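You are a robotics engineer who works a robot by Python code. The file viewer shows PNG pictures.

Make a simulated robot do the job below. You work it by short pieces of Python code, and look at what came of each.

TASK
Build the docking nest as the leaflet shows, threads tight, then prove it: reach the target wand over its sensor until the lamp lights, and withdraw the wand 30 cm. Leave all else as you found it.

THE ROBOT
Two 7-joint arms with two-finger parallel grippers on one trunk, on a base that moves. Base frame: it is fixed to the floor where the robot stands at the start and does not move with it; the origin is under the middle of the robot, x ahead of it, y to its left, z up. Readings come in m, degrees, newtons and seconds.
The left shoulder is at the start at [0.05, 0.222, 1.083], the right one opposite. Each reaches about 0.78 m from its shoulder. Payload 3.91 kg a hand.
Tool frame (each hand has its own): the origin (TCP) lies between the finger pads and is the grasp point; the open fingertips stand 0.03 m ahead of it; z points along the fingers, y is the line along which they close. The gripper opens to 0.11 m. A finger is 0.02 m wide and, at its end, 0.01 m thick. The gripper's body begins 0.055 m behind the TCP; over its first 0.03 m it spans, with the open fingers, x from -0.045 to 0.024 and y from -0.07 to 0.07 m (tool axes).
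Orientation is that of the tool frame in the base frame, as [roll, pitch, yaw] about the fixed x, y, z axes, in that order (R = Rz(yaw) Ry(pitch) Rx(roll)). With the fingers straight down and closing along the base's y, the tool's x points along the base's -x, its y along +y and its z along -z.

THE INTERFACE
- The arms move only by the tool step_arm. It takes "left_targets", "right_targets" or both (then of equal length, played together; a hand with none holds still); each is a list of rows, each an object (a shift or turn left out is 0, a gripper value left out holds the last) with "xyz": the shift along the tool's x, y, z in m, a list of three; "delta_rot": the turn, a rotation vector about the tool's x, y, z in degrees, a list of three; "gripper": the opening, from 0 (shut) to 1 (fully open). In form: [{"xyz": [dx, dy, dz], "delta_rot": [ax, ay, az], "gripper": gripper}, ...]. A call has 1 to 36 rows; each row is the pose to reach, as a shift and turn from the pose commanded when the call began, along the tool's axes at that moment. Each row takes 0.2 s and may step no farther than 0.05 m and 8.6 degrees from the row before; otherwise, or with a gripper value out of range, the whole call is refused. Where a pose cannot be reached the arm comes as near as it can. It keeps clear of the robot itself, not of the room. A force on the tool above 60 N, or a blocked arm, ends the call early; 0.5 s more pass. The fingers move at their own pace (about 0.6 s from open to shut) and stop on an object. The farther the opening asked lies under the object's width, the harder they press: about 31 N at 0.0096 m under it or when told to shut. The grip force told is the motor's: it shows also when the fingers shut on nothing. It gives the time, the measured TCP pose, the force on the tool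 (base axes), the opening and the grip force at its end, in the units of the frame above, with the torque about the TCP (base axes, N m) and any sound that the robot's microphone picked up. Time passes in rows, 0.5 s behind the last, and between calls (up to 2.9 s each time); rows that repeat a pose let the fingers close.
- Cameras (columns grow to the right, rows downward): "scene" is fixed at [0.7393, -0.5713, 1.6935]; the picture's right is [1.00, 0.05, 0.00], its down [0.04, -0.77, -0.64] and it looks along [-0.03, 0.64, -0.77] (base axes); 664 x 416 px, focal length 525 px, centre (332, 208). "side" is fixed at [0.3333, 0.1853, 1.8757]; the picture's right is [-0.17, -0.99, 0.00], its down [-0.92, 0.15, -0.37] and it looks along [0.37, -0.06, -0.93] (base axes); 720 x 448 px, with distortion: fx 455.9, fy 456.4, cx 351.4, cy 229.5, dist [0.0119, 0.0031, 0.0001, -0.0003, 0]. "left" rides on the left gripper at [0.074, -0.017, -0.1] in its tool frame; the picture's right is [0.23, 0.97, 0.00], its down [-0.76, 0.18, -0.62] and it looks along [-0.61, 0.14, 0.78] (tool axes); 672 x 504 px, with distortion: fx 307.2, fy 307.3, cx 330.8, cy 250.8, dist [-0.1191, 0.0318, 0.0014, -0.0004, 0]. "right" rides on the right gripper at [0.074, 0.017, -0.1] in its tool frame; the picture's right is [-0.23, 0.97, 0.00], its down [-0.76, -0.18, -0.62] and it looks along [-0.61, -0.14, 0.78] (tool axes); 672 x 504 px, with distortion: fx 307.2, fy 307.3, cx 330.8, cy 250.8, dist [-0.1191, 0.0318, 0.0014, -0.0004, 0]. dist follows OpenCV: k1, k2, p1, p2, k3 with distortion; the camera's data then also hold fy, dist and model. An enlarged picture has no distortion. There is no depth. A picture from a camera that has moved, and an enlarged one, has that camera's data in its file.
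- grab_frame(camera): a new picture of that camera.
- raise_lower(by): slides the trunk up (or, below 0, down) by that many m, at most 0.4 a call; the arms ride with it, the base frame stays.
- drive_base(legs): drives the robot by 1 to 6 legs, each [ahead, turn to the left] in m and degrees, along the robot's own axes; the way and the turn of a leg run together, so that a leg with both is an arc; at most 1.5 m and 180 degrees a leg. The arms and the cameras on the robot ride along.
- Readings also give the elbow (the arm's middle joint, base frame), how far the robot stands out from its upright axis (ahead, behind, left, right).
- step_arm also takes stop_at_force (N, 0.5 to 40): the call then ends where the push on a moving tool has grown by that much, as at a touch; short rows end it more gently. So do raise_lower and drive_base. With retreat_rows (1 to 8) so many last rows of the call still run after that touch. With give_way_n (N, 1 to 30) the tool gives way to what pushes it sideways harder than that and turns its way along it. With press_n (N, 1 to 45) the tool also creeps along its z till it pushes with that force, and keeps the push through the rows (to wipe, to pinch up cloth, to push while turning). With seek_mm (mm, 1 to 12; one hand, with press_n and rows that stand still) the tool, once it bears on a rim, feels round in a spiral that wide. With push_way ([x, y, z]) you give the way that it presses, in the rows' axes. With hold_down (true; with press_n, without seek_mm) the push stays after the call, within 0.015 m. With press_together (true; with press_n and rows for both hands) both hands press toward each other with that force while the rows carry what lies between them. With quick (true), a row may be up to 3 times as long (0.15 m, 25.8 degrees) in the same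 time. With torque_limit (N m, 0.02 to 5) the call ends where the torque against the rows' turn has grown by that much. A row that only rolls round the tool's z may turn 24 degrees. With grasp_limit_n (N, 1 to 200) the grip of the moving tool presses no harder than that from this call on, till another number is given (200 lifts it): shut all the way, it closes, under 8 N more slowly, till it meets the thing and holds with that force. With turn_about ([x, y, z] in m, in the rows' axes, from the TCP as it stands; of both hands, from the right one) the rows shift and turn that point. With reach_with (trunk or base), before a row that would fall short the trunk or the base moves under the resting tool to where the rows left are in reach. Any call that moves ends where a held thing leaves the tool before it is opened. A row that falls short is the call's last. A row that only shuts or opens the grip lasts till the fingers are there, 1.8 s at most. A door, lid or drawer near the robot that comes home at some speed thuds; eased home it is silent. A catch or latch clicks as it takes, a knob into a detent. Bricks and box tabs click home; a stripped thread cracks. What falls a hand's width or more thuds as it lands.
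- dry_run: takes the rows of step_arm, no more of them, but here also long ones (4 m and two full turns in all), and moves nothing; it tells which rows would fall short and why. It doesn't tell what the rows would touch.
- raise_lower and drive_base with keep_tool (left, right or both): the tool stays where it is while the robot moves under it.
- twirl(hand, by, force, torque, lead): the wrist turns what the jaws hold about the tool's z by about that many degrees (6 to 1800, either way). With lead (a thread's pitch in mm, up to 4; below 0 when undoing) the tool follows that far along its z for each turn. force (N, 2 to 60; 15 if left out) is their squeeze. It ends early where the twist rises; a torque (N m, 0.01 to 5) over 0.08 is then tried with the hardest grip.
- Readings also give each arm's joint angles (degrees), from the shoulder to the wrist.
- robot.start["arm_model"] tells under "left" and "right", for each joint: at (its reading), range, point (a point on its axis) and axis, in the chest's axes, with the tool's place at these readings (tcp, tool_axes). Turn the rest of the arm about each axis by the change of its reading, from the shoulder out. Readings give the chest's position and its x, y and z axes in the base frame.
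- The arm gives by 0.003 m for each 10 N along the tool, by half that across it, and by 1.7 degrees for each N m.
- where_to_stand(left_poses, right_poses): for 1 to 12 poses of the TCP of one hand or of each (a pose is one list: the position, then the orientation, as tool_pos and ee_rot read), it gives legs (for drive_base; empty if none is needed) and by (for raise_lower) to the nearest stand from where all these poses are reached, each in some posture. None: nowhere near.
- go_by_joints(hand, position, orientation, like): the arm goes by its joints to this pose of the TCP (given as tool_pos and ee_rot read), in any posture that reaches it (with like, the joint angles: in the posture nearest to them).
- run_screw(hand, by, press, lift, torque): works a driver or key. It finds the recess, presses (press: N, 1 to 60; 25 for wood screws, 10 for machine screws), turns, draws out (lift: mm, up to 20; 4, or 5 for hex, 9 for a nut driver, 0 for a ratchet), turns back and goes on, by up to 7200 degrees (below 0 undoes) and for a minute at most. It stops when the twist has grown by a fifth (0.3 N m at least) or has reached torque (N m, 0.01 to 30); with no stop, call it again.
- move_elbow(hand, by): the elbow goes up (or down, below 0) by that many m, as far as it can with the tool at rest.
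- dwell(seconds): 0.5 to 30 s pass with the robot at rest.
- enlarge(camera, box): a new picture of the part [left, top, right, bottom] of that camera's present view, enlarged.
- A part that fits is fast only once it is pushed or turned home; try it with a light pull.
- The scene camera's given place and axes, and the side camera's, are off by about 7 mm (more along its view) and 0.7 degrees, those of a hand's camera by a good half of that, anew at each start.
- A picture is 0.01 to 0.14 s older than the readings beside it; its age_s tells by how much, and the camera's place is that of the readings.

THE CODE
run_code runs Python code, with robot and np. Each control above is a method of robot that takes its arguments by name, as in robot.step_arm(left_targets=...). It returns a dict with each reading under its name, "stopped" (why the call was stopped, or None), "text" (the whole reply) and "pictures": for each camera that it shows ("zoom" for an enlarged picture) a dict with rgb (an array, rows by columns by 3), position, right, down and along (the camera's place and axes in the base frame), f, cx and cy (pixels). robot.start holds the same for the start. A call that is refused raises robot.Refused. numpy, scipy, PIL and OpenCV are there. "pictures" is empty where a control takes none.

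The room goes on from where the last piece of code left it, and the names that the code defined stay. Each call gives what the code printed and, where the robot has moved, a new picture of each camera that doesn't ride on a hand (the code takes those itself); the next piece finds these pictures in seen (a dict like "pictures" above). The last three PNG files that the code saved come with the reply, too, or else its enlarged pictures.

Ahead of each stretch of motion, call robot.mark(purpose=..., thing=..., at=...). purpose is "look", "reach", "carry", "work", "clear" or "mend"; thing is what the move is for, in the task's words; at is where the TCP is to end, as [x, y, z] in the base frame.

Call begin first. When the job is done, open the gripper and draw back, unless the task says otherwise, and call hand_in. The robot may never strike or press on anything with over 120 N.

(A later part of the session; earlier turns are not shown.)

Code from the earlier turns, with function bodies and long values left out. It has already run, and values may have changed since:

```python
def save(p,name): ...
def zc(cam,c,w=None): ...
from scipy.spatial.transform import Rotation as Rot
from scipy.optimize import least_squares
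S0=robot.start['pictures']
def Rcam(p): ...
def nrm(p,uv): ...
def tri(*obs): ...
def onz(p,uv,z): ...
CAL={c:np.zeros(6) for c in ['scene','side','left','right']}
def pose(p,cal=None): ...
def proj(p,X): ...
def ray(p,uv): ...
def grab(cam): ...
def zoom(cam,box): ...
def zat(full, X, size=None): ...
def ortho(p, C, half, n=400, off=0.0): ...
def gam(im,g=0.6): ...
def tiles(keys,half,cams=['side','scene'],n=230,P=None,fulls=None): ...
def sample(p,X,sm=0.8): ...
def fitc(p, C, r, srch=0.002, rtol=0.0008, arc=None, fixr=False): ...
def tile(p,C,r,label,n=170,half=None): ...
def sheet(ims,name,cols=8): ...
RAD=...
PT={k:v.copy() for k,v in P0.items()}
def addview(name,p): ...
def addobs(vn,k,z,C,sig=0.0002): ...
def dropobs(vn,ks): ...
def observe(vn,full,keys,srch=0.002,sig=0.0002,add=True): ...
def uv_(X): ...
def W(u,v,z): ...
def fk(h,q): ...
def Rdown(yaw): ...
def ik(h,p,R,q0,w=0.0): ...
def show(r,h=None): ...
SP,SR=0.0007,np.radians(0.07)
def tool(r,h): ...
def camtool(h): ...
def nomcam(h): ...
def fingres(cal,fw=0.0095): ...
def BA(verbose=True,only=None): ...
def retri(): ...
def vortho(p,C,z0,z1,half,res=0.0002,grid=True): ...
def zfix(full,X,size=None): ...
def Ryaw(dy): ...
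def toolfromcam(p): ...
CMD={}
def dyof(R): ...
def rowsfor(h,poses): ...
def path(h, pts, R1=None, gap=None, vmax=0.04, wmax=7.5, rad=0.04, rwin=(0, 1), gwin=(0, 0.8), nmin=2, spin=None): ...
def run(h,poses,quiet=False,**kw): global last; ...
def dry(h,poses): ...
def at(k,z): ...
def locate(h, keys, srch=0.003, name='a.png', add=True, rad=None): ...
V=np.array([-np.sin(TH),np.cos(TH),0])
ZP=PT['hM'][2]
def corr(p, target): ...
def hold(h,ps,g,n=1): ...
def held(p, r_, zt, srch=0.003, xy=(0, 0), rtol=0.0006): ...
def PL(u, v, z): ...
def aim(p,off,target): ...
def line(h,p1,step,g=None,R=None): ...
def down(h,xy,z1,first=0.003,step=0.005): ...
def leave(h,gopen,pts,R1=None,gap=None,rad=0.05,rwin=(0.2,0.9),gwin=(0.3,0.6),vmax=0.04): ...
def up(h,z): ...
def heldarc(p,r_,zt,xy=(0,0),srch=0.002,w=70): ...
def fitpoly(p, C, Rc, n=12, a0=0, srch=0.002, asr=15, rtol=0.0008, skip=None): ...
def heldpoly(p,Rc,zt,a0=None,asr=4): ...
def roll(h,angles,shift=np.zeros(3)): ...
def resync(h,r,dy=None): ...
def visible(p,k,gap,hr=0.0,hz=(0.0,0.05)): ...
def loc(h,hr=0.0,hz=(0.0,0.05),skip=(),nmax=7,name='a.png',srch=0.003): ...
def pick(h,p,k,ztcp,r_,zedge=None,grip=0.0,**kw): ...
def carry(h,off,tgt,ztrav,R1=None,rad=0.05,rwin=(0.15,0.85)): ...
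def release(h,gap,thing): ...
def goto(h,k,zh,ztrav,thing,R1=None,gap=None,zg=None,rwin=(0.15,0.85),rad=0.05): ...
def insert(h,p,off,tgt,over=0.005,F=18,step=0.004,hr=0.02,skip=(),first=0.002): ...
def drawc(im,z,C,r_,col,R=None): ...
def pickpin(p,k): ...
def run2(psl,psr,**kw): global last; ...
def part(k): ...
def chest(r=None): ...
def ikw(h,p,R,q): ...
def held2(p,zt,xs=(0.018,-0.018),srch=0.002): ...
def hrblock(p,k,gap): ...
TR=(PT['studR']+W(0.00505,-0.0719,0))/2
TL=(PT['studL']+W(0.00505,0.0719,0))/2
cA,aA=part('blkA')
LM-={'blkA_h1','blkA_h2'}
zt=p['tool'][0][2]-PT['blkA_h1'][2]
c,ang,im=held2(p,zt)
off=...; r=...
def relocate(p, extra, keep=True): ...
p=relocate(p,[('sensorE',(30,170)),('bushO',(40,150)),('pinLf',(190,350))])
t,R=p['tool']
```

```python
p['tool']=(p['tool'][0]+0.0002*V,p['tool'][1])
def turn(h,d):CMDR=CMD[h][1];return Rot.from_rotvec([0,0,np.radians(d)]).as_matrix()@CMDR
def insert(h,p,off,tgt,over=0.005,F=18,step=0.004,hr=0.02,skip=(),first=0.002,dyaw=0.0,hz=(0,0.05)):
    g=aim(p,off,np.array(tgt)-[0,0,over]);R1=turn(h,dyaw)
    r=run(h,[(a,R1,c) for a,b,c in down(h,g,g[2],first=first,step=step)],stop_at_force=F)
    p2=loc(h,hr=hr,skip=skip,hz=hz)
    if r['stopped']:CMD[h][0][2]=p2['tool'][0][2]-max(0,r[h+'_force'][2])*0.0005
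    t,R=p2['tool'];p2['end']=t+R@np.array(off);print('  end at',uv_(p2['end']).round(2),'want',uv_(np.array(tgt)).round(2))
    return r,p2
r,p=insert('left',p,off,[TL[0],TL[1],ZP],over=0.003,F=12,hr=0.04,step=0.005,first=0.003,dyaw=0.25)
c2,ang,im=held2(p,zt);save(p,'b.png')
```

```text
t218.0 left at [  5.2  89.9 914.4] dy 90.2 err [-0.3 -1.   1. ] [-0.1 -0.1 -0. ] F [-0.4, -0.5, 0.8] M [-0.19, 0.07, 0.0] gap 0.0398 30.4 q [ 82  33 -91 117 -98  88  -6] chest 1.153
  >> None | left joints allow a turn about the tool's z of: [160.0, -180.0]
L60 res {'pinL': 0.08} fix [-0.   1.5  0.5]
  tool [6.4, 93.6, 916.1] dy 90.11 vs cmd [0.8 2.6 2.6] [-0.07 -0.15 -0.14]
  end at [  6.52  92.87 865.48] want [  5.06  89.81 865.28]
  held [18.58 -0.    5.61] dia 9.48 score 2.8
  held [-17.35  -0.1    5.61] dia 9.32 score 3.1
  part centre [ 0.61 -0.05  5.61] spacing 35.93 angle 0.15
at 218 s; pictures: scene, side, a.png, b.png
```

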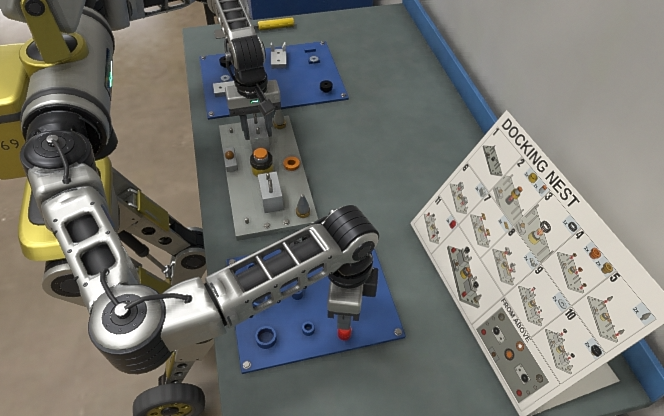

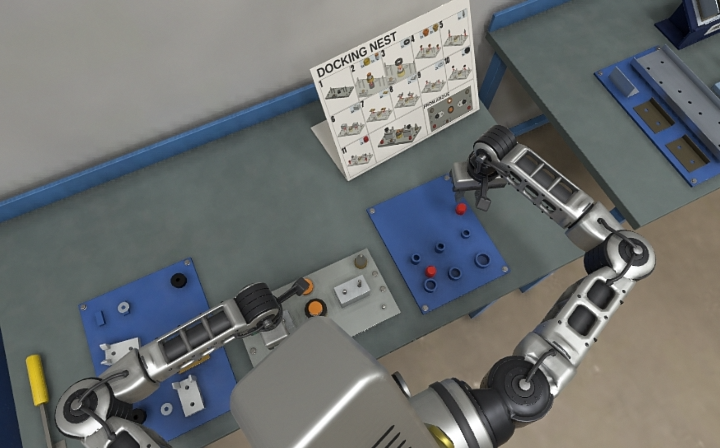

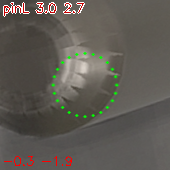

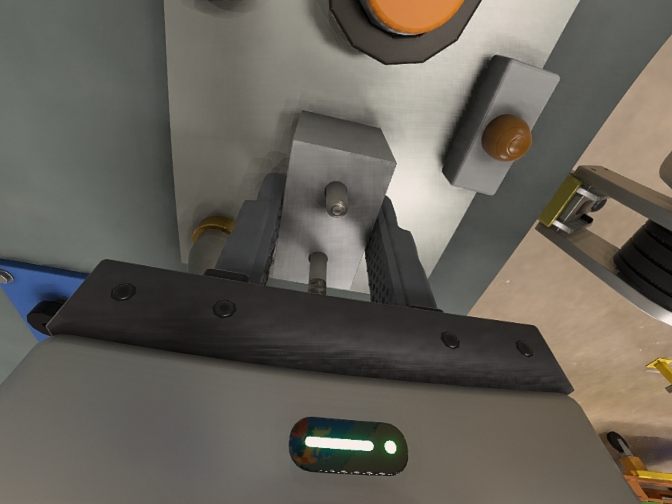

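```python
oc,Rc=nomcam('left');cc=CAL['left'];oc=oc+Rc@cc[:3];Rc=Rc@Rot.from_rotvec(cc[3:]).as_matrix()
for uv in[(261,173),(245,200),(232,222),(218,250),(388,195),(399,226),(410,230),(432,300)]:
    n=nrm(p,uv)[0];d=Rc@np.r_[n,1];X=oc+d*(0.01-oc[0])/d[0];print(uv,(X*1000).round(1))
r=release('left',0.052,'second riser block')
cS,aS=part('shB');gS=cS+Ryaw(aS)[:,0]*0.008
r=goto('left',gS,0.937,1.005,'first brass shim',Ryaw(aS),gap=0.049,zg=0.894)
p=loc('left',nmax=8);save(p,'b.png')
```

```text
(261, 173) [ 10.  -32.9  26.5]
(245, 200) [ 10.  -34.4   0.7]
(232, 222) [ 10.  -35.4 -15.2]
(218, 250) [ 10.  -35.8 -31. ]
(388, 195) [10.  28.9 30.5]
(399, 226) [10.  29.5  3.3]
(410, 230) [10.  34.3  1.9]
(432, 300) [ 10.   33.4 -37.9]
t219.0 left at [  5.3  90.  914.4] dy 90.2 err [-0.2 -1.   1. ] [-0.2 -0.1 -0. ] F [0.3, -1.2, 0.6] M [0.0, -0.03, 0.01] gap 0.0517 0.0 q [ 82  33 -91 116 -98  88  -6] chest 1.1529
  >> None | left joints allow a turn about the tool's z of: [160.0, -180.0]
t221.5 left at [ 29.6 274.4 936.6] dy 92.3 err [ 0.   1.1 -0.4] [0.1 0.  0. ] F [-0.5, -0.1, -0.2] M [0.02, -0.02, 0.0] gap 0.0491 0.0 q [ 82  65 -86 118 -95  89 -35] chest 1.1561
  >> None | left joints allow a turn about the tool's z of: [130.0, -200.0]
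L61 res {'shB_h2': 0.24, 'shB_h1': 0.34, 'tL3': 0.29} fix [ 0.7 -0.5 -0.1]
  tool [29.4, 274.3, 936.8] dy 92.45 vs cmd [-0.2  1.  -0.2] [0.08 0.08 0.17]
at 222 s; pictures: scene, side, a.png, b.png
```

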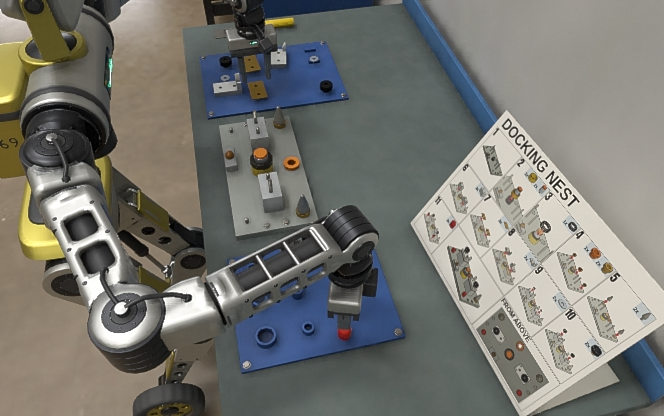

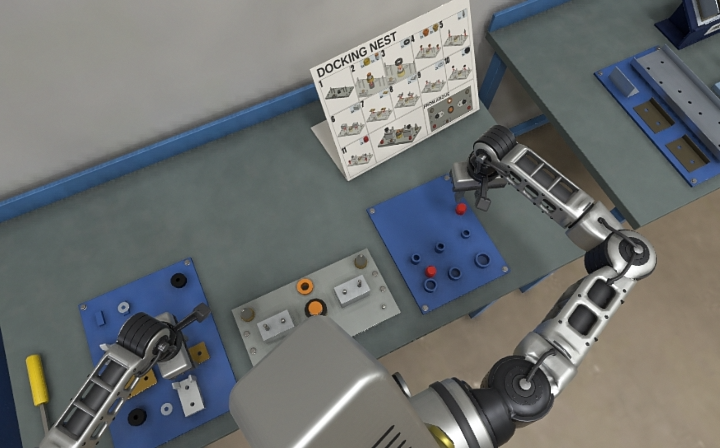

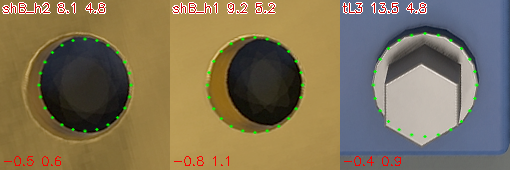

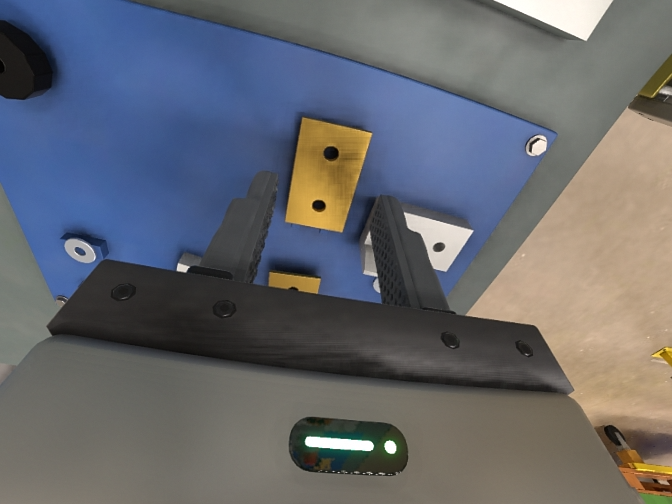

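```python
def held2(p,zt,xs=(0.018,-0.018),srch=0.002,r_=0.0045):
    O=[];ims=[]
    for x in xs:
        o,im=held(p,r_,zt,srch=srch,xy=(x,0),rtol=0.0001);O.append(o);ims.append(im)
    d=O[0]-O[1];c=(O[0]+O[1])/2;ang=np.degrees(np.arctan2(d[1],d[0]))
    print('  part centre',(c*1000).round(2),'spacing %.2f angle %.2f'%(np.linalg.norm(d)*1000,ang))
    return c,ang,np.hstack(ims)
r=run('left',hold('left',path('left',[aim(p,[0,0,0],[gS[0],gS[1],0.894])],vmax=0.02),0.0));LM-={'shB_h1','shB_h2'}
p=loc('left',hr=0.045,hz=(0.02,0.03),name=None)
zt=p['tool'][0][2]-PT['shB_h1'][2];c,ang,im=held2(p,zt,(0.010,-0.026),r_=0.0046);save(im,'c.png')
if abs(c[0]+0.008)<0.002 and r['left_finger_gap']>0.034:
    off=np.array([c[0],c[1],zt+0.003])
    robot.mark(purpose='carry',thing='first brass shim onto the right block',at=[TR[0],TR[1],0.941])
    r=carry('left',off,[TR[0],TR[1],0.9515],1.008,Ryaw(90),rwin=(0.15,0.8),rad=0.04)
    p=loc('left',hr=0.036,hz=(0.02,0.03),skip=('pinR','studR'));c2,ang,im2=held2(p,zt,(0.010,-0.026),r_=0.0046);save(np.hstack([im,im2]),'c.png');save(p,'b.png')
    t,R=p['tool'];print('bottom',uv_(t+R@off).round(2),uv_(TR).round(2))
```

```text
t223.5 left at [ 29.9 272.5 893.8] dy 92.3 err [ 0.1  0.2 -0.4] [0.1 0.  0. ] F [0.0, -0.9, -0.2] M [-0.04, 0.01, 0.03] gap 0.0394 30.9 q [  76   64  -88  116 -100   83  -34] chest 1.1561
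  >> None | left joints allow a turn about the tool's z of: [130.0, -200.0]
L62 res {'fkB_h2': 0.07, 'tL3': 0.06} fix [ 0.5  0.7 -0.1]
  tool [29.4, 272.6, 894.2] dy 92.42 vs cmd [-0.3  0.2 -0. ] [ 0.07 -0.1   0.14]
  held [ 8.81 -0.2  24.82] dia 8.90 score 4.2
  held [-27.21   0.02  24.82] dia 9.13 score 4.7
  part centre [-9.2  -0.09 24.82] spacing 36.02 angle -0.34
t226.9 left at [  4.6 -99.8 977.2] dy 90.1 err [-0.3 -0.8 -2.1] [-0.3 -0.2  0.1] F [-0.2, -1.0, -0.4] M [-0.03, 0.0, 0.01] gap 0.0394 31.3 q [ 90  -4 -87  87 -91  93   2] chest 1.1556
  >> None | left joints allow a turn about the tool's z of: [170.0, -170.0]
L63 res {'tP3': 0.2, 'tP4': 0.26, 'pegR': 0.15} fix [ 0.8 -0.8 -0.2]
  tool [4.9, -100.1, 979.1] dy 90.15 vs cmd [-0.1 -1.  -0.2] [-0.11 -0.11  0.15]
  held [ 8.84 -0.06 24.81] dia 9.35 score 5.7
  held [-27.14   0.07  24.81] dia 9.25 score 4.8
  part centre [-9.15  0.01 24.81] spacing 35.98 angle -0.20
bottom [  4.98 -90.93 951.3 ] [  5.06 -89.86 473.22]
at 227 s; pictures: scene, side, a.png, c.png, b.png
```

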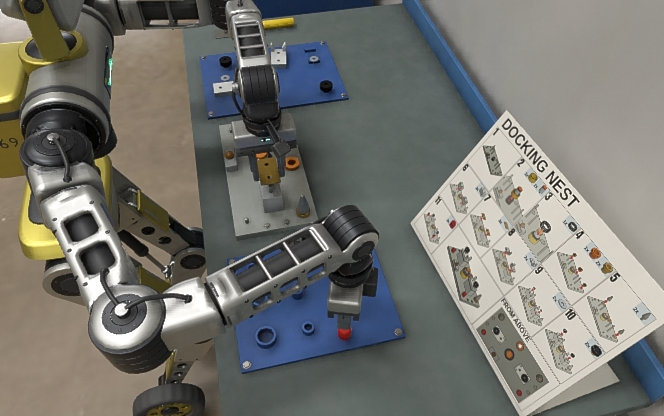

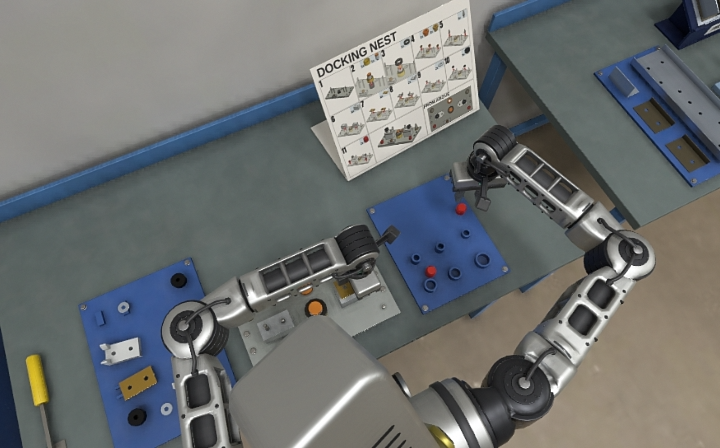

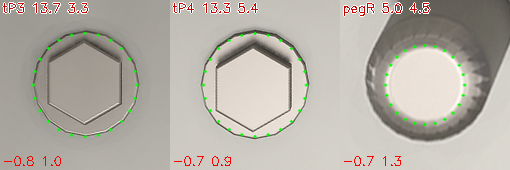

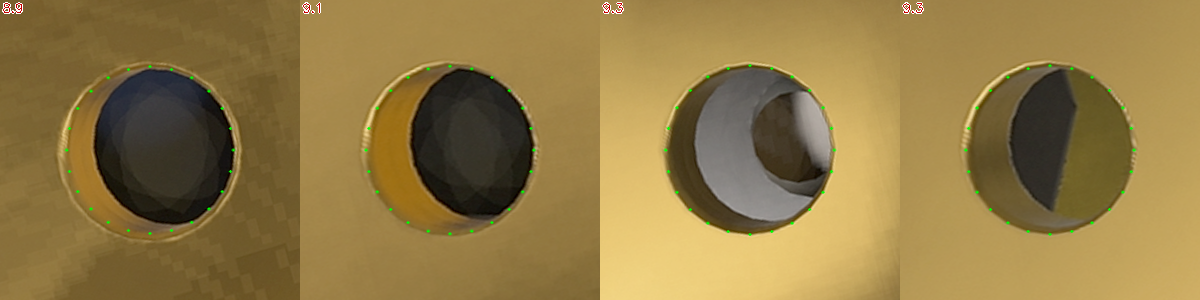

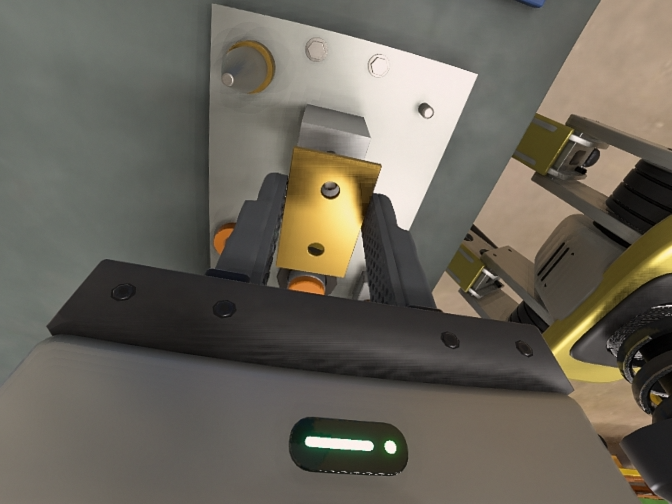

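```python
ZB=ZP+0.045
r,p=insert('left',p,off,[TR[0],TR[1],ZB+0.0003+(0.030-off[2])],over=0.0,F=5,hr=0.036,hz=(0.02,0.03),step=0.004,first=0.002,skip=('pinR',))
save(p,'b.png')
if p['end'][2]<ZB+0.005:
    r=release('left',0.051,'first brass shim')
    p=loc('left',hr=0.036,hz=(0.02,0.03),skip=('pinR',));save(p,'b.png')
    C=at('studR',ZB+0.003)
    save(gam(zfix(p,C,0.07)['rgb'],0.8),'c.png')
```

```text
t229.5 left at [  6.2 -99.4 942.2] dy 90.1 err [ 1.2 -1.4  1.4] [-0.4 -0.1  0.1] F [1.5, -3.3, 1.4] M [-0.03, -0.03, 0.0] gap 0.0394 30.8 q [ 86  -4 -91  87 -94  89   1] chest 1.1556
  >> None | left joints allow a turn about the tool's z of: [170.0, -170.0]
L64 res {'studR': 0.06, 'tP3': 0.11, 'tP4': 0.28, 'pegR': 0.14} fix [ 0.7  0.7 -0.2]
  tool [5.0, -98.4, 941.4] dy 90.20 vs cmd [-0.1 -0.4  0.6] [-0.25 -0.15  0.2 ]
  end at [  5.07 -89.32 913.51] want [  5.06 -89.86 912.77]
t230.1 left at [  5.8 -98.  940.7] dy 90.3 err [ 0.7  0.  -0.1] [ 0.4 -0.2  0.3] F [-0.2, -0.2, 0.4] M [0.02, -0.01, 0.04] gap 0.0513 0.1 q [ 86  -4 -91  87 -94  89   2] chest 1.1556
  >> None | left joints allow a turn about the tool's z of: [170.0, -170.0]
L65 res {'studR': 0.12, 'tP3': 0.27, 'tP4': 0.18, 'pegR': 0.23} fix [ 0.3 -0.3  0.9]
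  tool [5.2, -97.3, 940.8] dy 90.18 vs cmd [0.1 0.7 0.1] [ 0.17 -0.01  0.18]
at 230 s; pictures: scene, side, a.png, b.png, c.png
```

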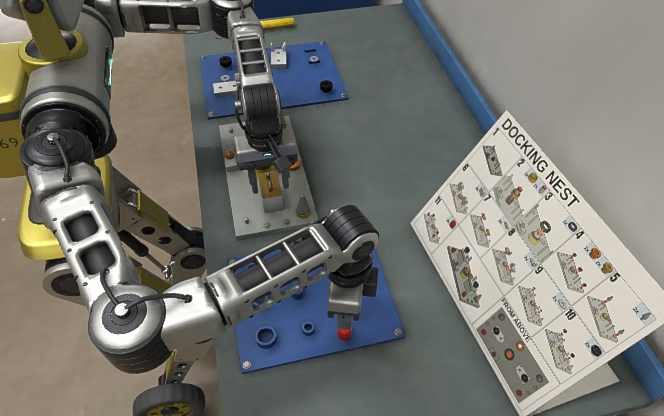

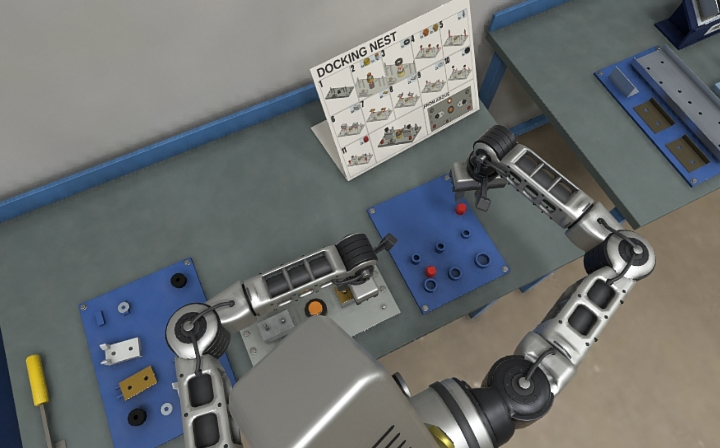

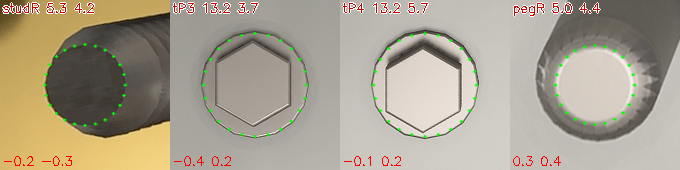

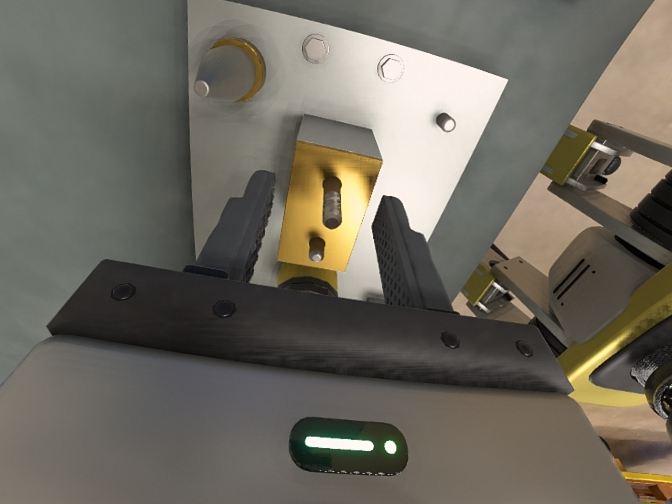

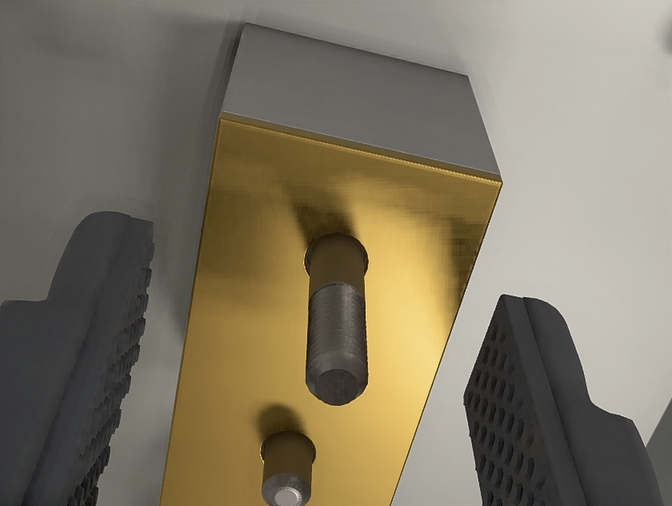

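```python
cS,aS=part('shA');gS=cS+Ryaw(aS)[:,0]*0.008
r=goto('left',gS,0.937,1.005,'second brass shim',Ryaw(aS),zg=0.894)
p=loc('left',nmax=8)
r=run('left',hold('left',path('left',[aim(p,[0,0,0],[gS[0],gS[1],0.894])],vmax=0.02),0.0));LM-={'shA_h1','shA_h2'}
p=loc('left',hr=0.045,hz=(0.02,0.03),name=None)
zt=p['tool'][0][2]-PT['shA_h1'][2];c,ang,im=held2(p,zt,(0.010,-0.026),r_=0.0046);save(im,'c.png')
if abs(c[0]+0.008)<0.002 and r['left_finger_gap']>0.034:
    off=np.array([c[0],c[1],zt+0.003])
    robot.mark(purpose='carry',thing='second brass shim onto the left block',at=[TL[0],TL[1],0.941])
    r=carry('left',off,[TL[0],TL[1],0.9515],1.008,Ryaw(90),rwin=(0.15,0.8),rad=0.04)
    p=loc('left',hr=0.036,hz=(0.02,0.03),skip=('pinL','studL'));c2,ang,im2=held2(p,zt,(0.010,-0.026),r_=0.0046);save(np.hstack([im,im2]),'c.png');save(p,'b.png')
    t,R=p['tool'];print('bottom',uv_(t+R@off).round(2),uv_(TL).round(2))
```

```text
t234.2 left at [ 28.5 390.3 936.7] dy 94.6 err [-0.8 -0.  -0.3] [-0.3  0.1 -0.1] F [0.4, 0.6, -0.4] M [-0.01, 0.02, 0.01] gap 0.0513 0.1 q [ 78  79 -83 110 -94  86 -55] chest 1.1585
  >> None | left joints allow a turn about the tool's z of: [110.0, -220.0]
L66 res {'shA_h2': 0.1, 'fkB_h1': 0.07, 'fkA_h2': 0.03, 'shA_h1': 0.03, 'fkB_h2': 0.07, 'washer2': 0.24, 'fkA_h1': 0.02} fix [ 0.6 -0.4  0.2]
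  tool [28.4, 389.6, 936.9] dy 94.58 vs cmd [-0.8 -0.7 -0.1] [-0.19  0.01 -0.18]
t235.9 left at [ 30.4 390.7 893.4] dy 94.7 err [ 0.3 -0.4 -0.7] [-0.3  0.1 -0. ] F [0.5, 0.0, -0.5] M [0.0, 0.01, 0.0] gap 0.0396 31.0 q [ 73  78 -85 108 -97  80 -55] chest 1.1585
  >> None | left joints allow a turn about the tool's z of: [110.0, -220.0]
L67 res {'fkB_h1': 0.01, 'fkA_h2': 0.07, 'fkB_h2': 0.06, 'washer2': 0.06, 'fkA_h1': 0.03} fix [ 0.2 -1.3  0.6]
  tool [29.7, 390.9, 894.0] dy 94.60 vs cmd [-0.3 -0.2 -0.2] [-0.13 -0.01 -0.15]
  held [10.54 -0.04 24.51] dia 9.28 score 6.4
  held [-25.47   0.04  24.51] dia 9.21 score 5.7
  part centre [-7.46 -0.   24.51] spacing 36.01 angle -0.12
t239.1 left at [  5.4  82.9 978.5] dy 90.3 err [ 0.3  0.6 -0.5] [ 0.1 -0.1  0.3] F [-0.4, -0.3, -1.5] M [0.02, 0.02, 0.04] gap 0.0396 30.8 q [ 85  30 -82 116 -92  97  -4] chest 1.1585
  >> None | left joints allow a turn about the tool's z of: [160.0, -180.0]
L68 res {'tL2': 0.22} fix [ 0.2 -0.5 -0.5]
  tool [5.4, 83.2, 978.9] dy 90.18 vs cmd [ 0.3  0.8 -0.1] [ 0.08 -0.08  0.18]
  held [10.65 -0.05 24.51] dia 9.36 score 5.7
  held [-25.41   0.04  24.51] dia 9.28 score 4.8
  part centre [-7.38 -0.   24.51] spacing 36.06 angle -0.14
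bottom [  5.42  90.65 951.37] [  5.06  89.81 473.22]
at 239 s; pictures: scene, side, a.png, c.png, b.png
```

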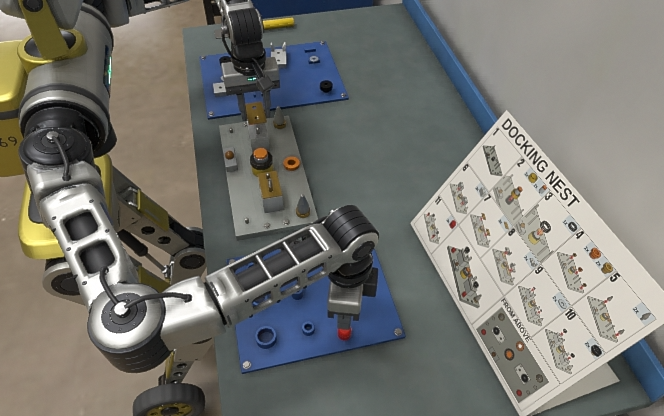

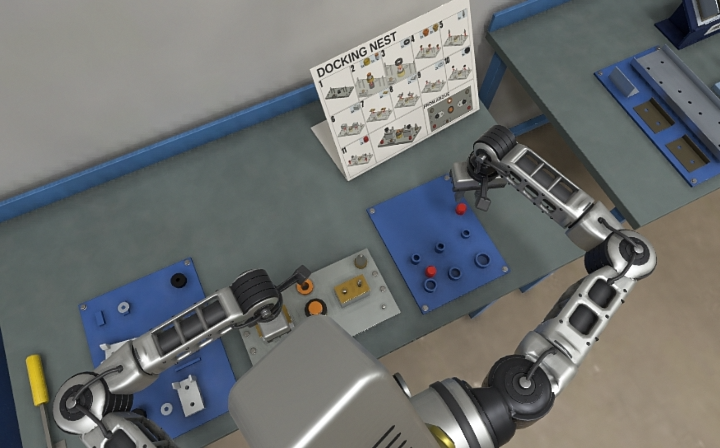

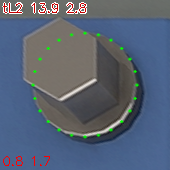

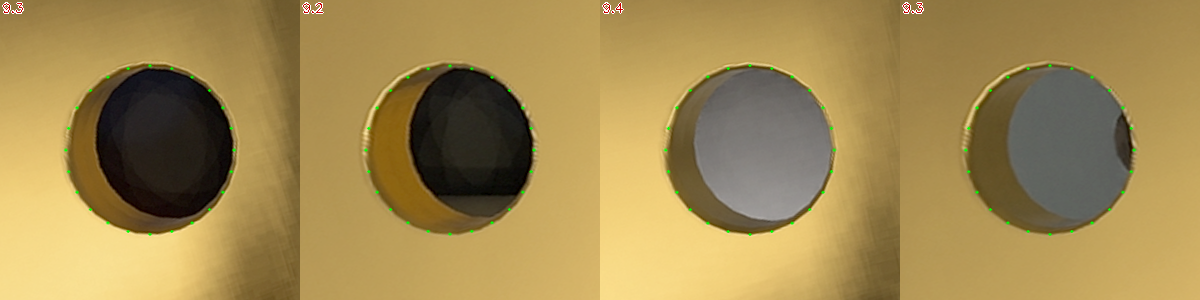

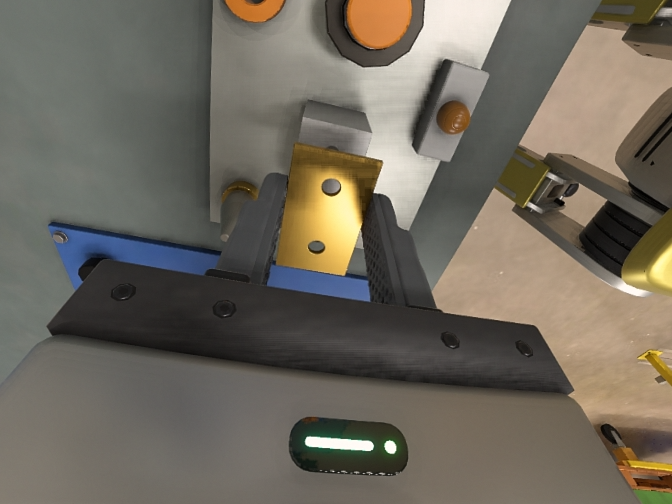

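```python
p=relocate(p,[('sensorE',(-50,230)),('bushO',(10,170))])
t,R=p['tool'];print('bottom',uv_(t+R@off).round(2),uv_(TL).round(2))
d=(t+R@off-TL)[:2]
if np.linalg.norm(d)<0.002:
    r,p=insert('left',p,off,[TL[0],TL[1],ZB+0.0003+(0.030-off[2])],over=0.0,F=5,hr=0.036,hz=(0.02,0.03),step=0.004,first=0.002,skip=('pinL',))
    save(p,'b.png')
    if not r['stopped']:
        r=release('left',0.052,'second brass shim')
        p=grab('left');save(gam(zfix(p,at('pinL',ZB+0.003),0.07)['rgb'],0.8),'c.png')
```

```text
sensorE [0.15 0.8  0.  ] 3.3
   bushO [0.68 0.75 0.  ] 3.2
  res {'tL2': 0.15, 'sensorE': 0.23, 'bushO': 0.32} tool [  5.    82.38 978.93] dy 90.20
bottom [  5.02  89.89 951.43] [  5.06  89.81 473.22]
t241.6 left at [  5.   82.2 941.3] dy 90.2 err [-0.1 -0.1  0.6] [ 0.1 -0.1  0.2] F [-0.5, 0.2, 0.8] M [-0.01, -0.01, -0.03] gap 0.0396 30.8 q [ 81  31 -86 116 -97  93  -5] chest 1.1586
  >> None | left joints allow a turn about the tool's z of: [160.0, -180.0]
L69 res {} fix [0. 0. 0.]
  tool [3.9, 82.8, 940.0] dy 90.11 vs cmd [-1.2  0.5 -0.7] [ 0.1  -0.21  0.11]
  end at [  4.    90.3  912.47] want [  5.06  89.81 913.07]
t242.1 left at [  5.2  81.8 939.9] dy 90.2 err [ 0.1 -0.5 -0.8] [ 0.1 -0.1  0.2] F [0.7, 0.5, -0.4] M [0.0, 0.0, 0.0] gap 0.0524 0.0 q [ 81  31 -86 116 -98  93  -5] chest 1.1585
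  >> None | left joints allow a turn about the tool's z of: [160.0, -180.0]
at 242 s; pictures: scene, side, a.png, b.png, c.png
```

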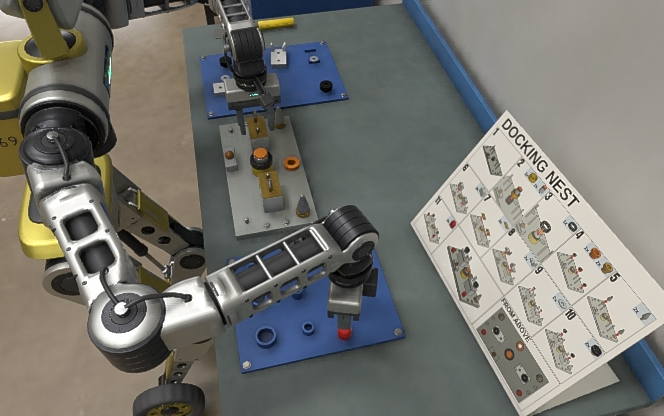

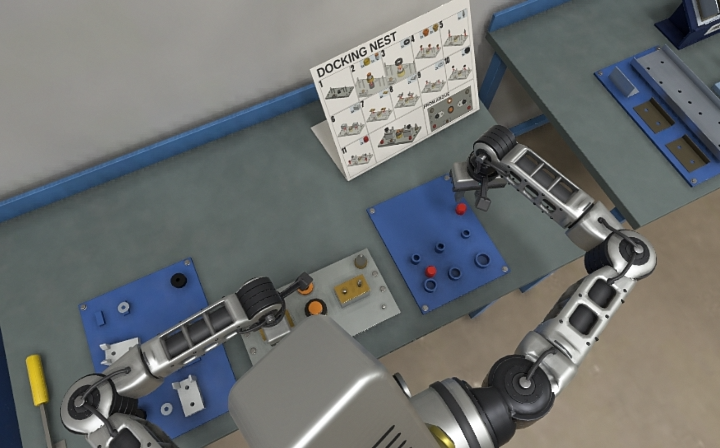

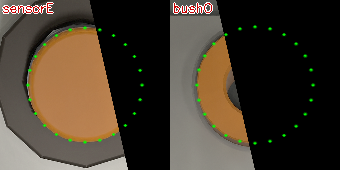

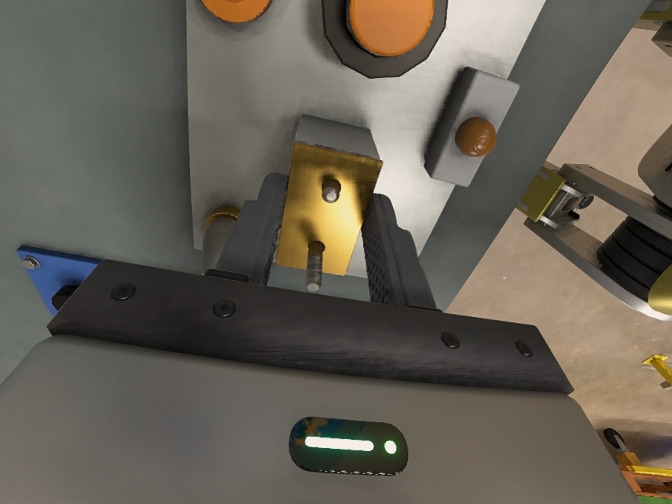

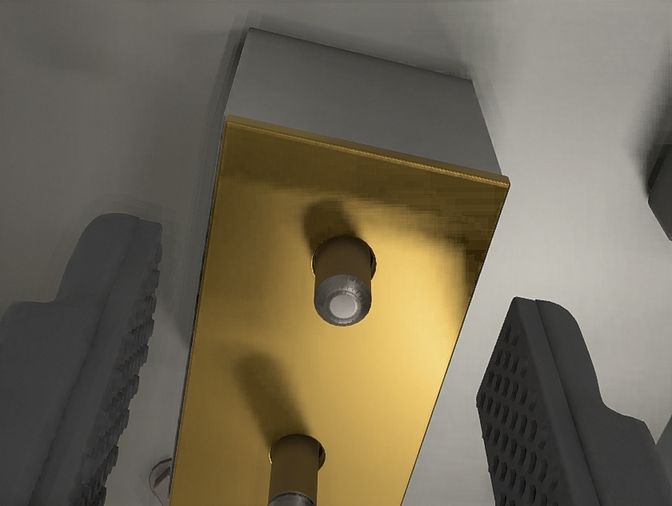

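```python
cF,aF=part('fkA')
r=goto('left',cF,0.937,1.005,'first fork',Ryaw(aF),zg=0.890)
p=loc('left',nmax=8)
r=run('left',hold('left',path('left',[aim(p,[0,0,0],[cF[0],cF[1],0.8900])],vmax=0.02),0.0));LM-={'fkA_h1','fkA_h2'}
ztcp=p['tool'][0][2]+CMD['left'][0][2]-0.937
p=loc('left',hr=0.04,hz=(0.015,0.033),name=None)
zt=p['tool'][0][2]-PT['fkA_h1'][2];c,ang,im=held2(p,zt);save(im,'c.png')
if np.abs(c[:2]).max()<0.002 and r['left_finger_gap']>0.035:
    off=np.array([c[0],c[1],zt+0.014])
    robot.mark(purpose='carry',thing='first fork onto the right stack',at=[TR[0],TR[1],0.946])
    r=carry('left',off,[TR[0],TR[1],0.9515],1.012,Ryaw(90),rwin=(0.15,0.8),rad=0.04)
    p=loc('left',hr=0.038,hz=(0.015,0.033),skip=('pinR','studR'));c2,ang,im2=held2(p,zt);save(np.hstack([im,im2]),'c.png');save(p,'b.png')
    t,R=p['tool'];print('bottom',uv_(t+R@off).round(2),uv_(TR).round(2))
```

```text
t245.3 left at [106.2 411.  937.5] dy 80.6 err [-0.3  0.7  0.5] [0.1 0.1 0. ] F [0.6, 1.1, -0.6] M [-0.02, 0.01, -0.02] gap 0.0524 0.0 q [ 78  66 -80  88 -95  89 -78] chest 1.1578
  >> None | left joints allow a turn about the tool's z of: [90.0, -250.0]
L70 res {'fkA_h2': 0.1, 'fkA_h1': 0.07, 'washer2': 0.15, 'tL1': 0.17, 'tL4': 0.18} fix [ 0.8 -1.5  0.2]
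  tool [106.0, 409.8, 937.7] dy 80.47 vs cmd [-0.4 -0.5  0.7] [ 0.04  0.1  -0.11]
t247.0 left at [106.7 411.6 889. ] dy 80.6 err [-0.2  0.7 -0.3] [0.1 0.1 0. ] F [-0.1, -0.2, -0.7] M [0.02, 0.0, 0.01] gap 0.0389 30.5 q [ 72  65 -82  86 -97  82 -79] chest 1.1635
  >> None | left joints allow a turn about the tool's z of: [90.0, -250.0]
L71 res {'tL4': 0.23} fix [-0.5 -0.8  0.5]
  tool [106.1, 411.3, 888.4] dy 80.44 vs cmd [-0.8  0.4 -0.9] [ 0.07  0.12 -0.14]
  held [18.71 -0.14 16.95] dia 8.93 score 4.6
  held [-17.06  -0.13  16.95] dia 8.95 score 3.6
  part centre [ 0.82 -0.14 16.95] spacing 35.77 angle -0.02
t251.2 left at [  5.1 -89.4 982.8] dy 90.0 err [ 0.2 -0.3  0.3] [-0.1  0.2  0. ] F [-0.3, -0.5, -0.1] M [0.0, 0.0, 0.0] gap 0.0389 31.5 q [ 86  -3 -84  89 -94  96   1] chest 1.1617
  >> None | left joints allow a turn about the tool's z of: [170.0, -170.0]
L72 res {'tP3': 0.22, 'pegR': 0.18, 'tP4': 0.47} fix [-0.1 -0.3 -0.6]
  tool [5.0, -88.8, 982.6] dy 89.86 vs cmd [0.1 0.2 0.2] [-0.02  0.06 -0.14]
  held [18.74 -0.15 16.95] dia 8.91 score 4.3
  held [-17.06  -0.15  16.95] dia 8.92 score 4.7
  part centre [ 0.84 -0.15 16.95] spacing 35.80 angle 0.01
bottom [  5.12 -89.67 951.68] [  5.06 -89.86 473.22]
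at 251 s; pictures: scene, side, a.png, c.png, b.png
```

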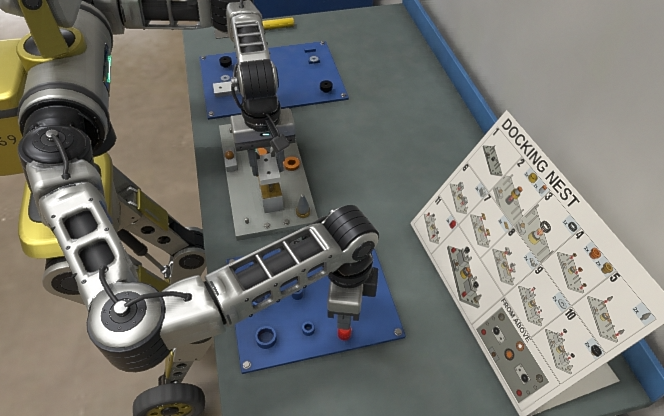

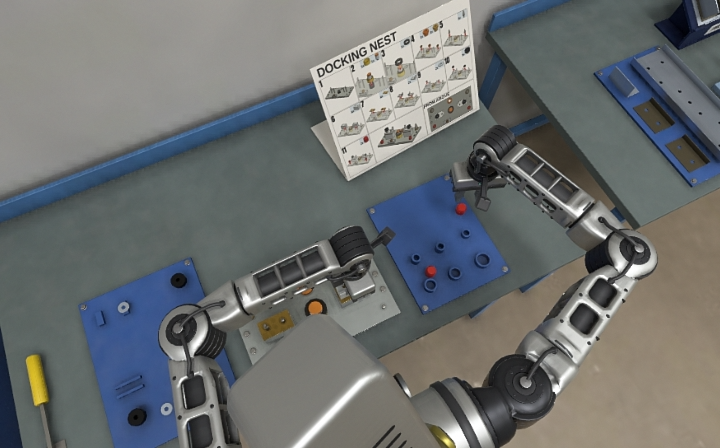

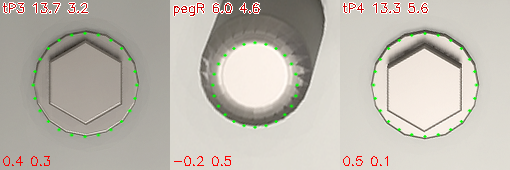

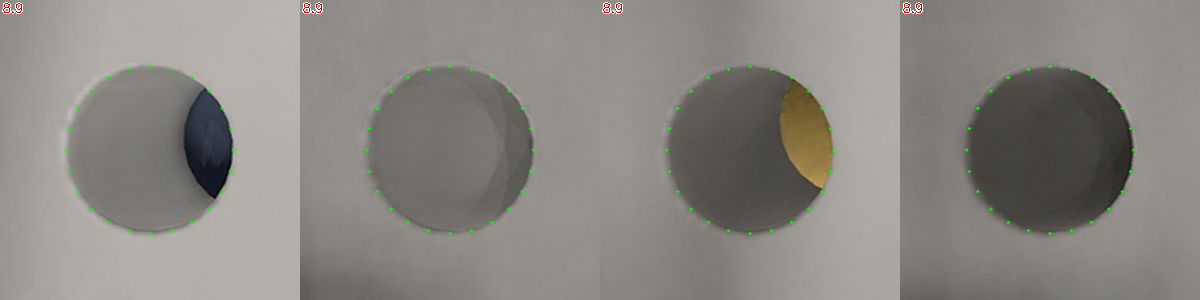

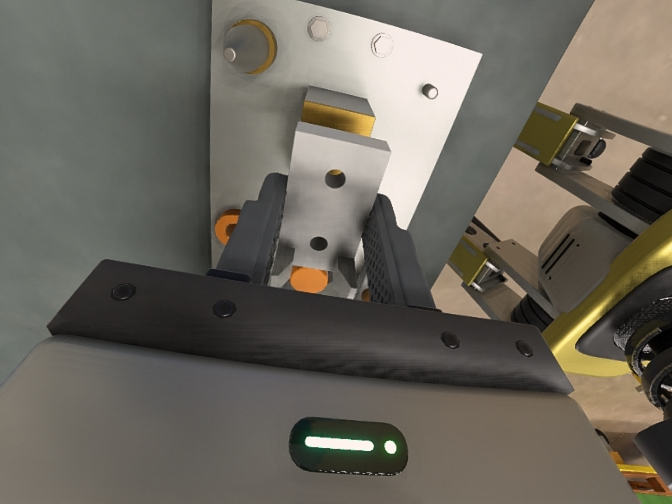

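```python
def zfromspacing(p,zt,xs=(0.018,-0.018),r_=0.0045):
    c,ang,im=held2(p,zt,xs,r_=r_);oc,Rc=nomcam(p['cam']);oc=oc+Rc@CAL[p['cam']][:3]
    O=[held(p,r_,zt,srch=0.002,xy=(x,0),rtol=0.0001)[0] for x in xs];k=0.036/np.linalg.norm(O[0]-O[1])
    c=oc+(c-oc)*k;print('  scaled',(c*1000).round(2));return c
c=zfromspacing(p,zt);zt=c[2];off=np.array([c[0],c[1],zt+0.014])
ZS=ZB+0.003
r,p=insert('left',p,off,[TR[0],TR[1],ZS],over=0.002,F=10,hr=0.038,hz=(0.015,0.033),step=0.004,first=0.002,skip=('pinR',))
save(p,'b.png')
if abs(p['end'][2]-ZS)<0.0015:
    r=release('left',0.050,'first fork')
    cF,aF=part('fkB')
    r=goto('left',cF,0.940,1.012,'second fork',Ryaw(aF+180),zg=0.890)
    p=loc('left',nmax=8);save(p,'c.png')
```

```text
held [18.73 -0.15 16.95] dia 8.90 score 4.2
  held [-17.06  -0.16  16.95] dia 8.92 score 4.8
  part centre [ 0.84 -0.15 16.95] spacing 35.80 angle 0.01
  held [18.74 -0.15 16.95] dia 8.91 score 4.3
  held [-17.06  -0.15  16.95] dia 8.92 score 4.8
  scaled [ 0.42 -0.07 17.64]
t253.7 left at [  5.5 -89.7 944. ] dy 90.0 err [ 0.5 -0.   1.3] [-0.1  0.2  0. ] F [-0.1, -0.5, 3.1] M [0.06, 0.1, 0.02] gap 0.0389 31.1 q [ 82  -3 -88  89 -98  93   1] chest 1.1618
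  >> None | left joints allow a turn about the tool's z of: [170.0, -180.0]
L73 res {'studR': 0.04, 'tP3': 0.23, 'tP4': 0.23, 'pegR': 0.27} fix [ 0.3 -1.2 -0.9]
  tool [4.8, -89.4, 944.6] dy 89.80 vs cmd [-0.2  0.2  1.9] [ 0.07  0.08 -0.2 ]
  end at [  4.81 -89.77 912.99] want [  5.06 -89.86 913.28]
t254.3 left at [  5.2 -88.4 942.4] dy 90.0 err [ 0.3  1.3 -0.3] [0.  0.2 0. ] F [0.0, -0.3, -0.4] M [-0.03, 0.0, 0.0] gap 0.0501 0.1 q [ 82  -3 -88  89 -98  93   1] chest 1.1617
  >> None | left joints allow a turn about the tool's z of: [170.0, -180.0]
t258.4 left at [-44.3 308.  939.4] dy 179.6 err [-0.6 -0.2 -0.6] [0.  0.  0.1] F [-0.6, 0.0, -0.2] M [0.0, 0.01, 0.01] gap 0.0501 0.1 q [ 75  80 -82 132 -96  87  52] chest 1.1622
  >> None | left joints allow a turn about the tool's z of: [220.0, -120.0]
L74 res {'fkB_h1': 0.09, 'fkB_h2': 0.01, 'washer2': 0.03, 'tP1': 0.39, 'tP2': 0.45, 'pegL': 0.2, 'tL4': 0.16} fix [0.9 0.7 0.8]
  tool [-43.7, 307.5, 939.6] dy 179.60 vs cmd [-0.  -0.7 -0.4] [0.13 0.04 0.04]
at 258 s; pictures: scene, side, b.png, a.png, c.png
```

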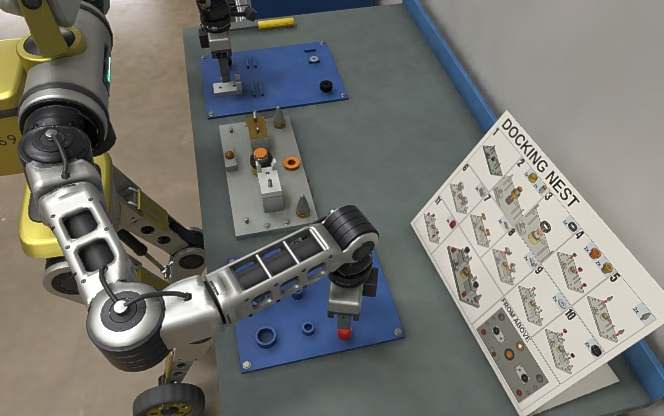

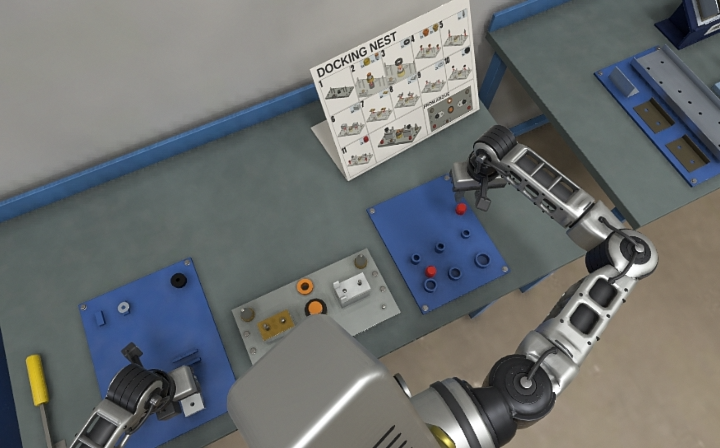

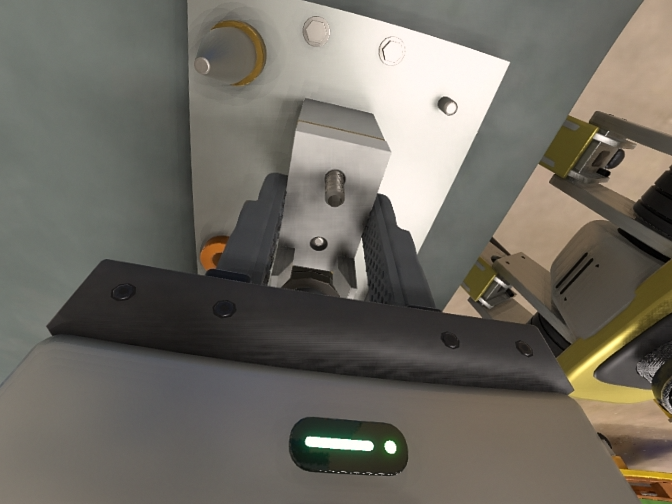

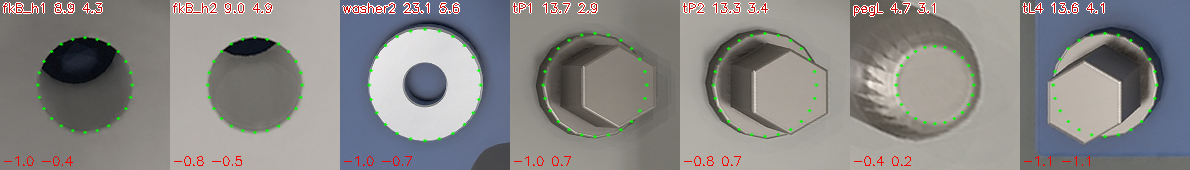

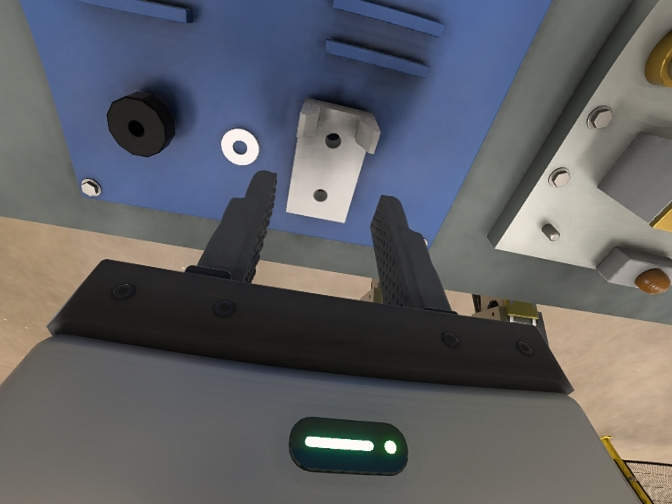

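```python
Zk2=zfix(p,PT['knob2'],0.06);Zw2=zfix(p,PT['washer2'],0.04);Zk1s=zat(S0['side'],PT['knob1']);Zw1s=zat(S0['side'],PT['washer1']);Zw1c=zat(S0['scene'],PT['washer1']);Zk1c=zat(S0['scene'],PT['knob1'])
r=run('left',hold('left',path('left',[aim(p,[0,0,0],[cF[0],cF[1],0.8905])],vmax=0.02),0.0));LM-={'fkB_h1','fkB_h2'}
p=loc('left',hr=0.04,hz=(0.015,0.033),name=None)
zt=p['tool'][0][2]-PT['fkB_h1'][2];c=zfromspacing(p,zt);zt=c[2]
if np.abs(c[:2]).max()<0.002 and r['left_finger_gap']>0.035:
    off=np.array([c[0],c[1],zt+0.014])
    robot.mark(purpose='carry',thing='second fork onto the left stack',at=[TL[0],TL[1],0.946])
    r=carry('left',off,[TL[0],TL[1],0.9515],1.012,Ryaw(90),rwin=(0.12,0.85),rad=0.04)
    p=loc('left',hr=0.038,hz=(0.015,0.033),skip=('pinL','studL'));c2,ang,im2=held2(p,zt);save(im2,'c.png');save(p,'b.png')
    p=relocate(p,[('sensorE',(0,180)),('bushO',(10,170))])
    t,R=p['tool'];print('bottom',uv_(t+R@off).round(2),uv_(TL).round(2))
```

```text
t260.1 left at [-44.  309.4 890.1] dy 179.7 err [-0.4  0.6 -0.8] [0.2 0.1 0.2] F [0.4, -0.4, -0.4] M [-0.01, 0.03, -0.02] gap 0.0387 31.1 q [  68   79  -86  130 -104   80   52] chest 1.1622
  >> None | left joints allow a turn about the tool's z of: [220.0, -120.0]
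L75 res {'tP2': 1.05, 'pegL': 0.17, 'tL4': 0.17} fix [1.1 0.5 0.2]
  tool [-44.3, 308.6, 890.6] dy 179.58 vs cmd [-0.6 -0.2 -0.3] [ 0.13 -0.02  0.02]
  held [18.51 -0.13 19.13] dia 8.96 score 3.1
  held [-17.42  -0.23  19.13] dia 9.05 score 3.8
  part centre [ 0.54 -0.18 19.13] spacing 35.93 angle 0.16
  held [18.51 -0.13 19.13] dia 8.96 score 3.0
  held [-17.42  -0.23  19.13] dia 9.05 score 3.9
  scaled [ 0.4  -0.15 19.37]
t264.4 left at [  5.6  90.5 985. ] dy 90.0 err [0.7 0.3 0.1] [ 0.  -0.1  0. ] F [0.5, 0.0, -0.7] M [-0.01, -0.01, 0.01] gap 0.0387 30.8 q [ 83  32 -81 117 -92  98  -6] chest 1.1626
  >> None | left joints allow a turn about the tool's z of: [160.0, -180.0]
L76 res {'tL2': 0.11} fix [0.1 0.2 0.3]
  tool [4.7, 91.1, 984.5] dy 90.05 vs cmd [-0.2  0.9 -0.3] [ 0.02 -0.19  0.05]
  held [18.45 -0.14 19.37] dia 8.92 score 3.7
  held [-17.52  -0.16  19.37] dia 8.95 score 4.8
  part centre [ 0.47 -0.15 19.37] spacing 35.97 angle 0.02
   sensorE [0.73 0.75 0.  ] 3.7
   bushO [0.62 0.22 0.  ] 1.8
  res {'tL2': 0.32, 'sensorE': 0.35, 'bushO': 0.35} tool [  4.06  90.63 984.96] dy 90.05
bottom [  4.32  90.23 951.59] [  5.06  89.81 473.22]
at 264 s; pictures: scene, side, c.png, b.png, a.png
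```

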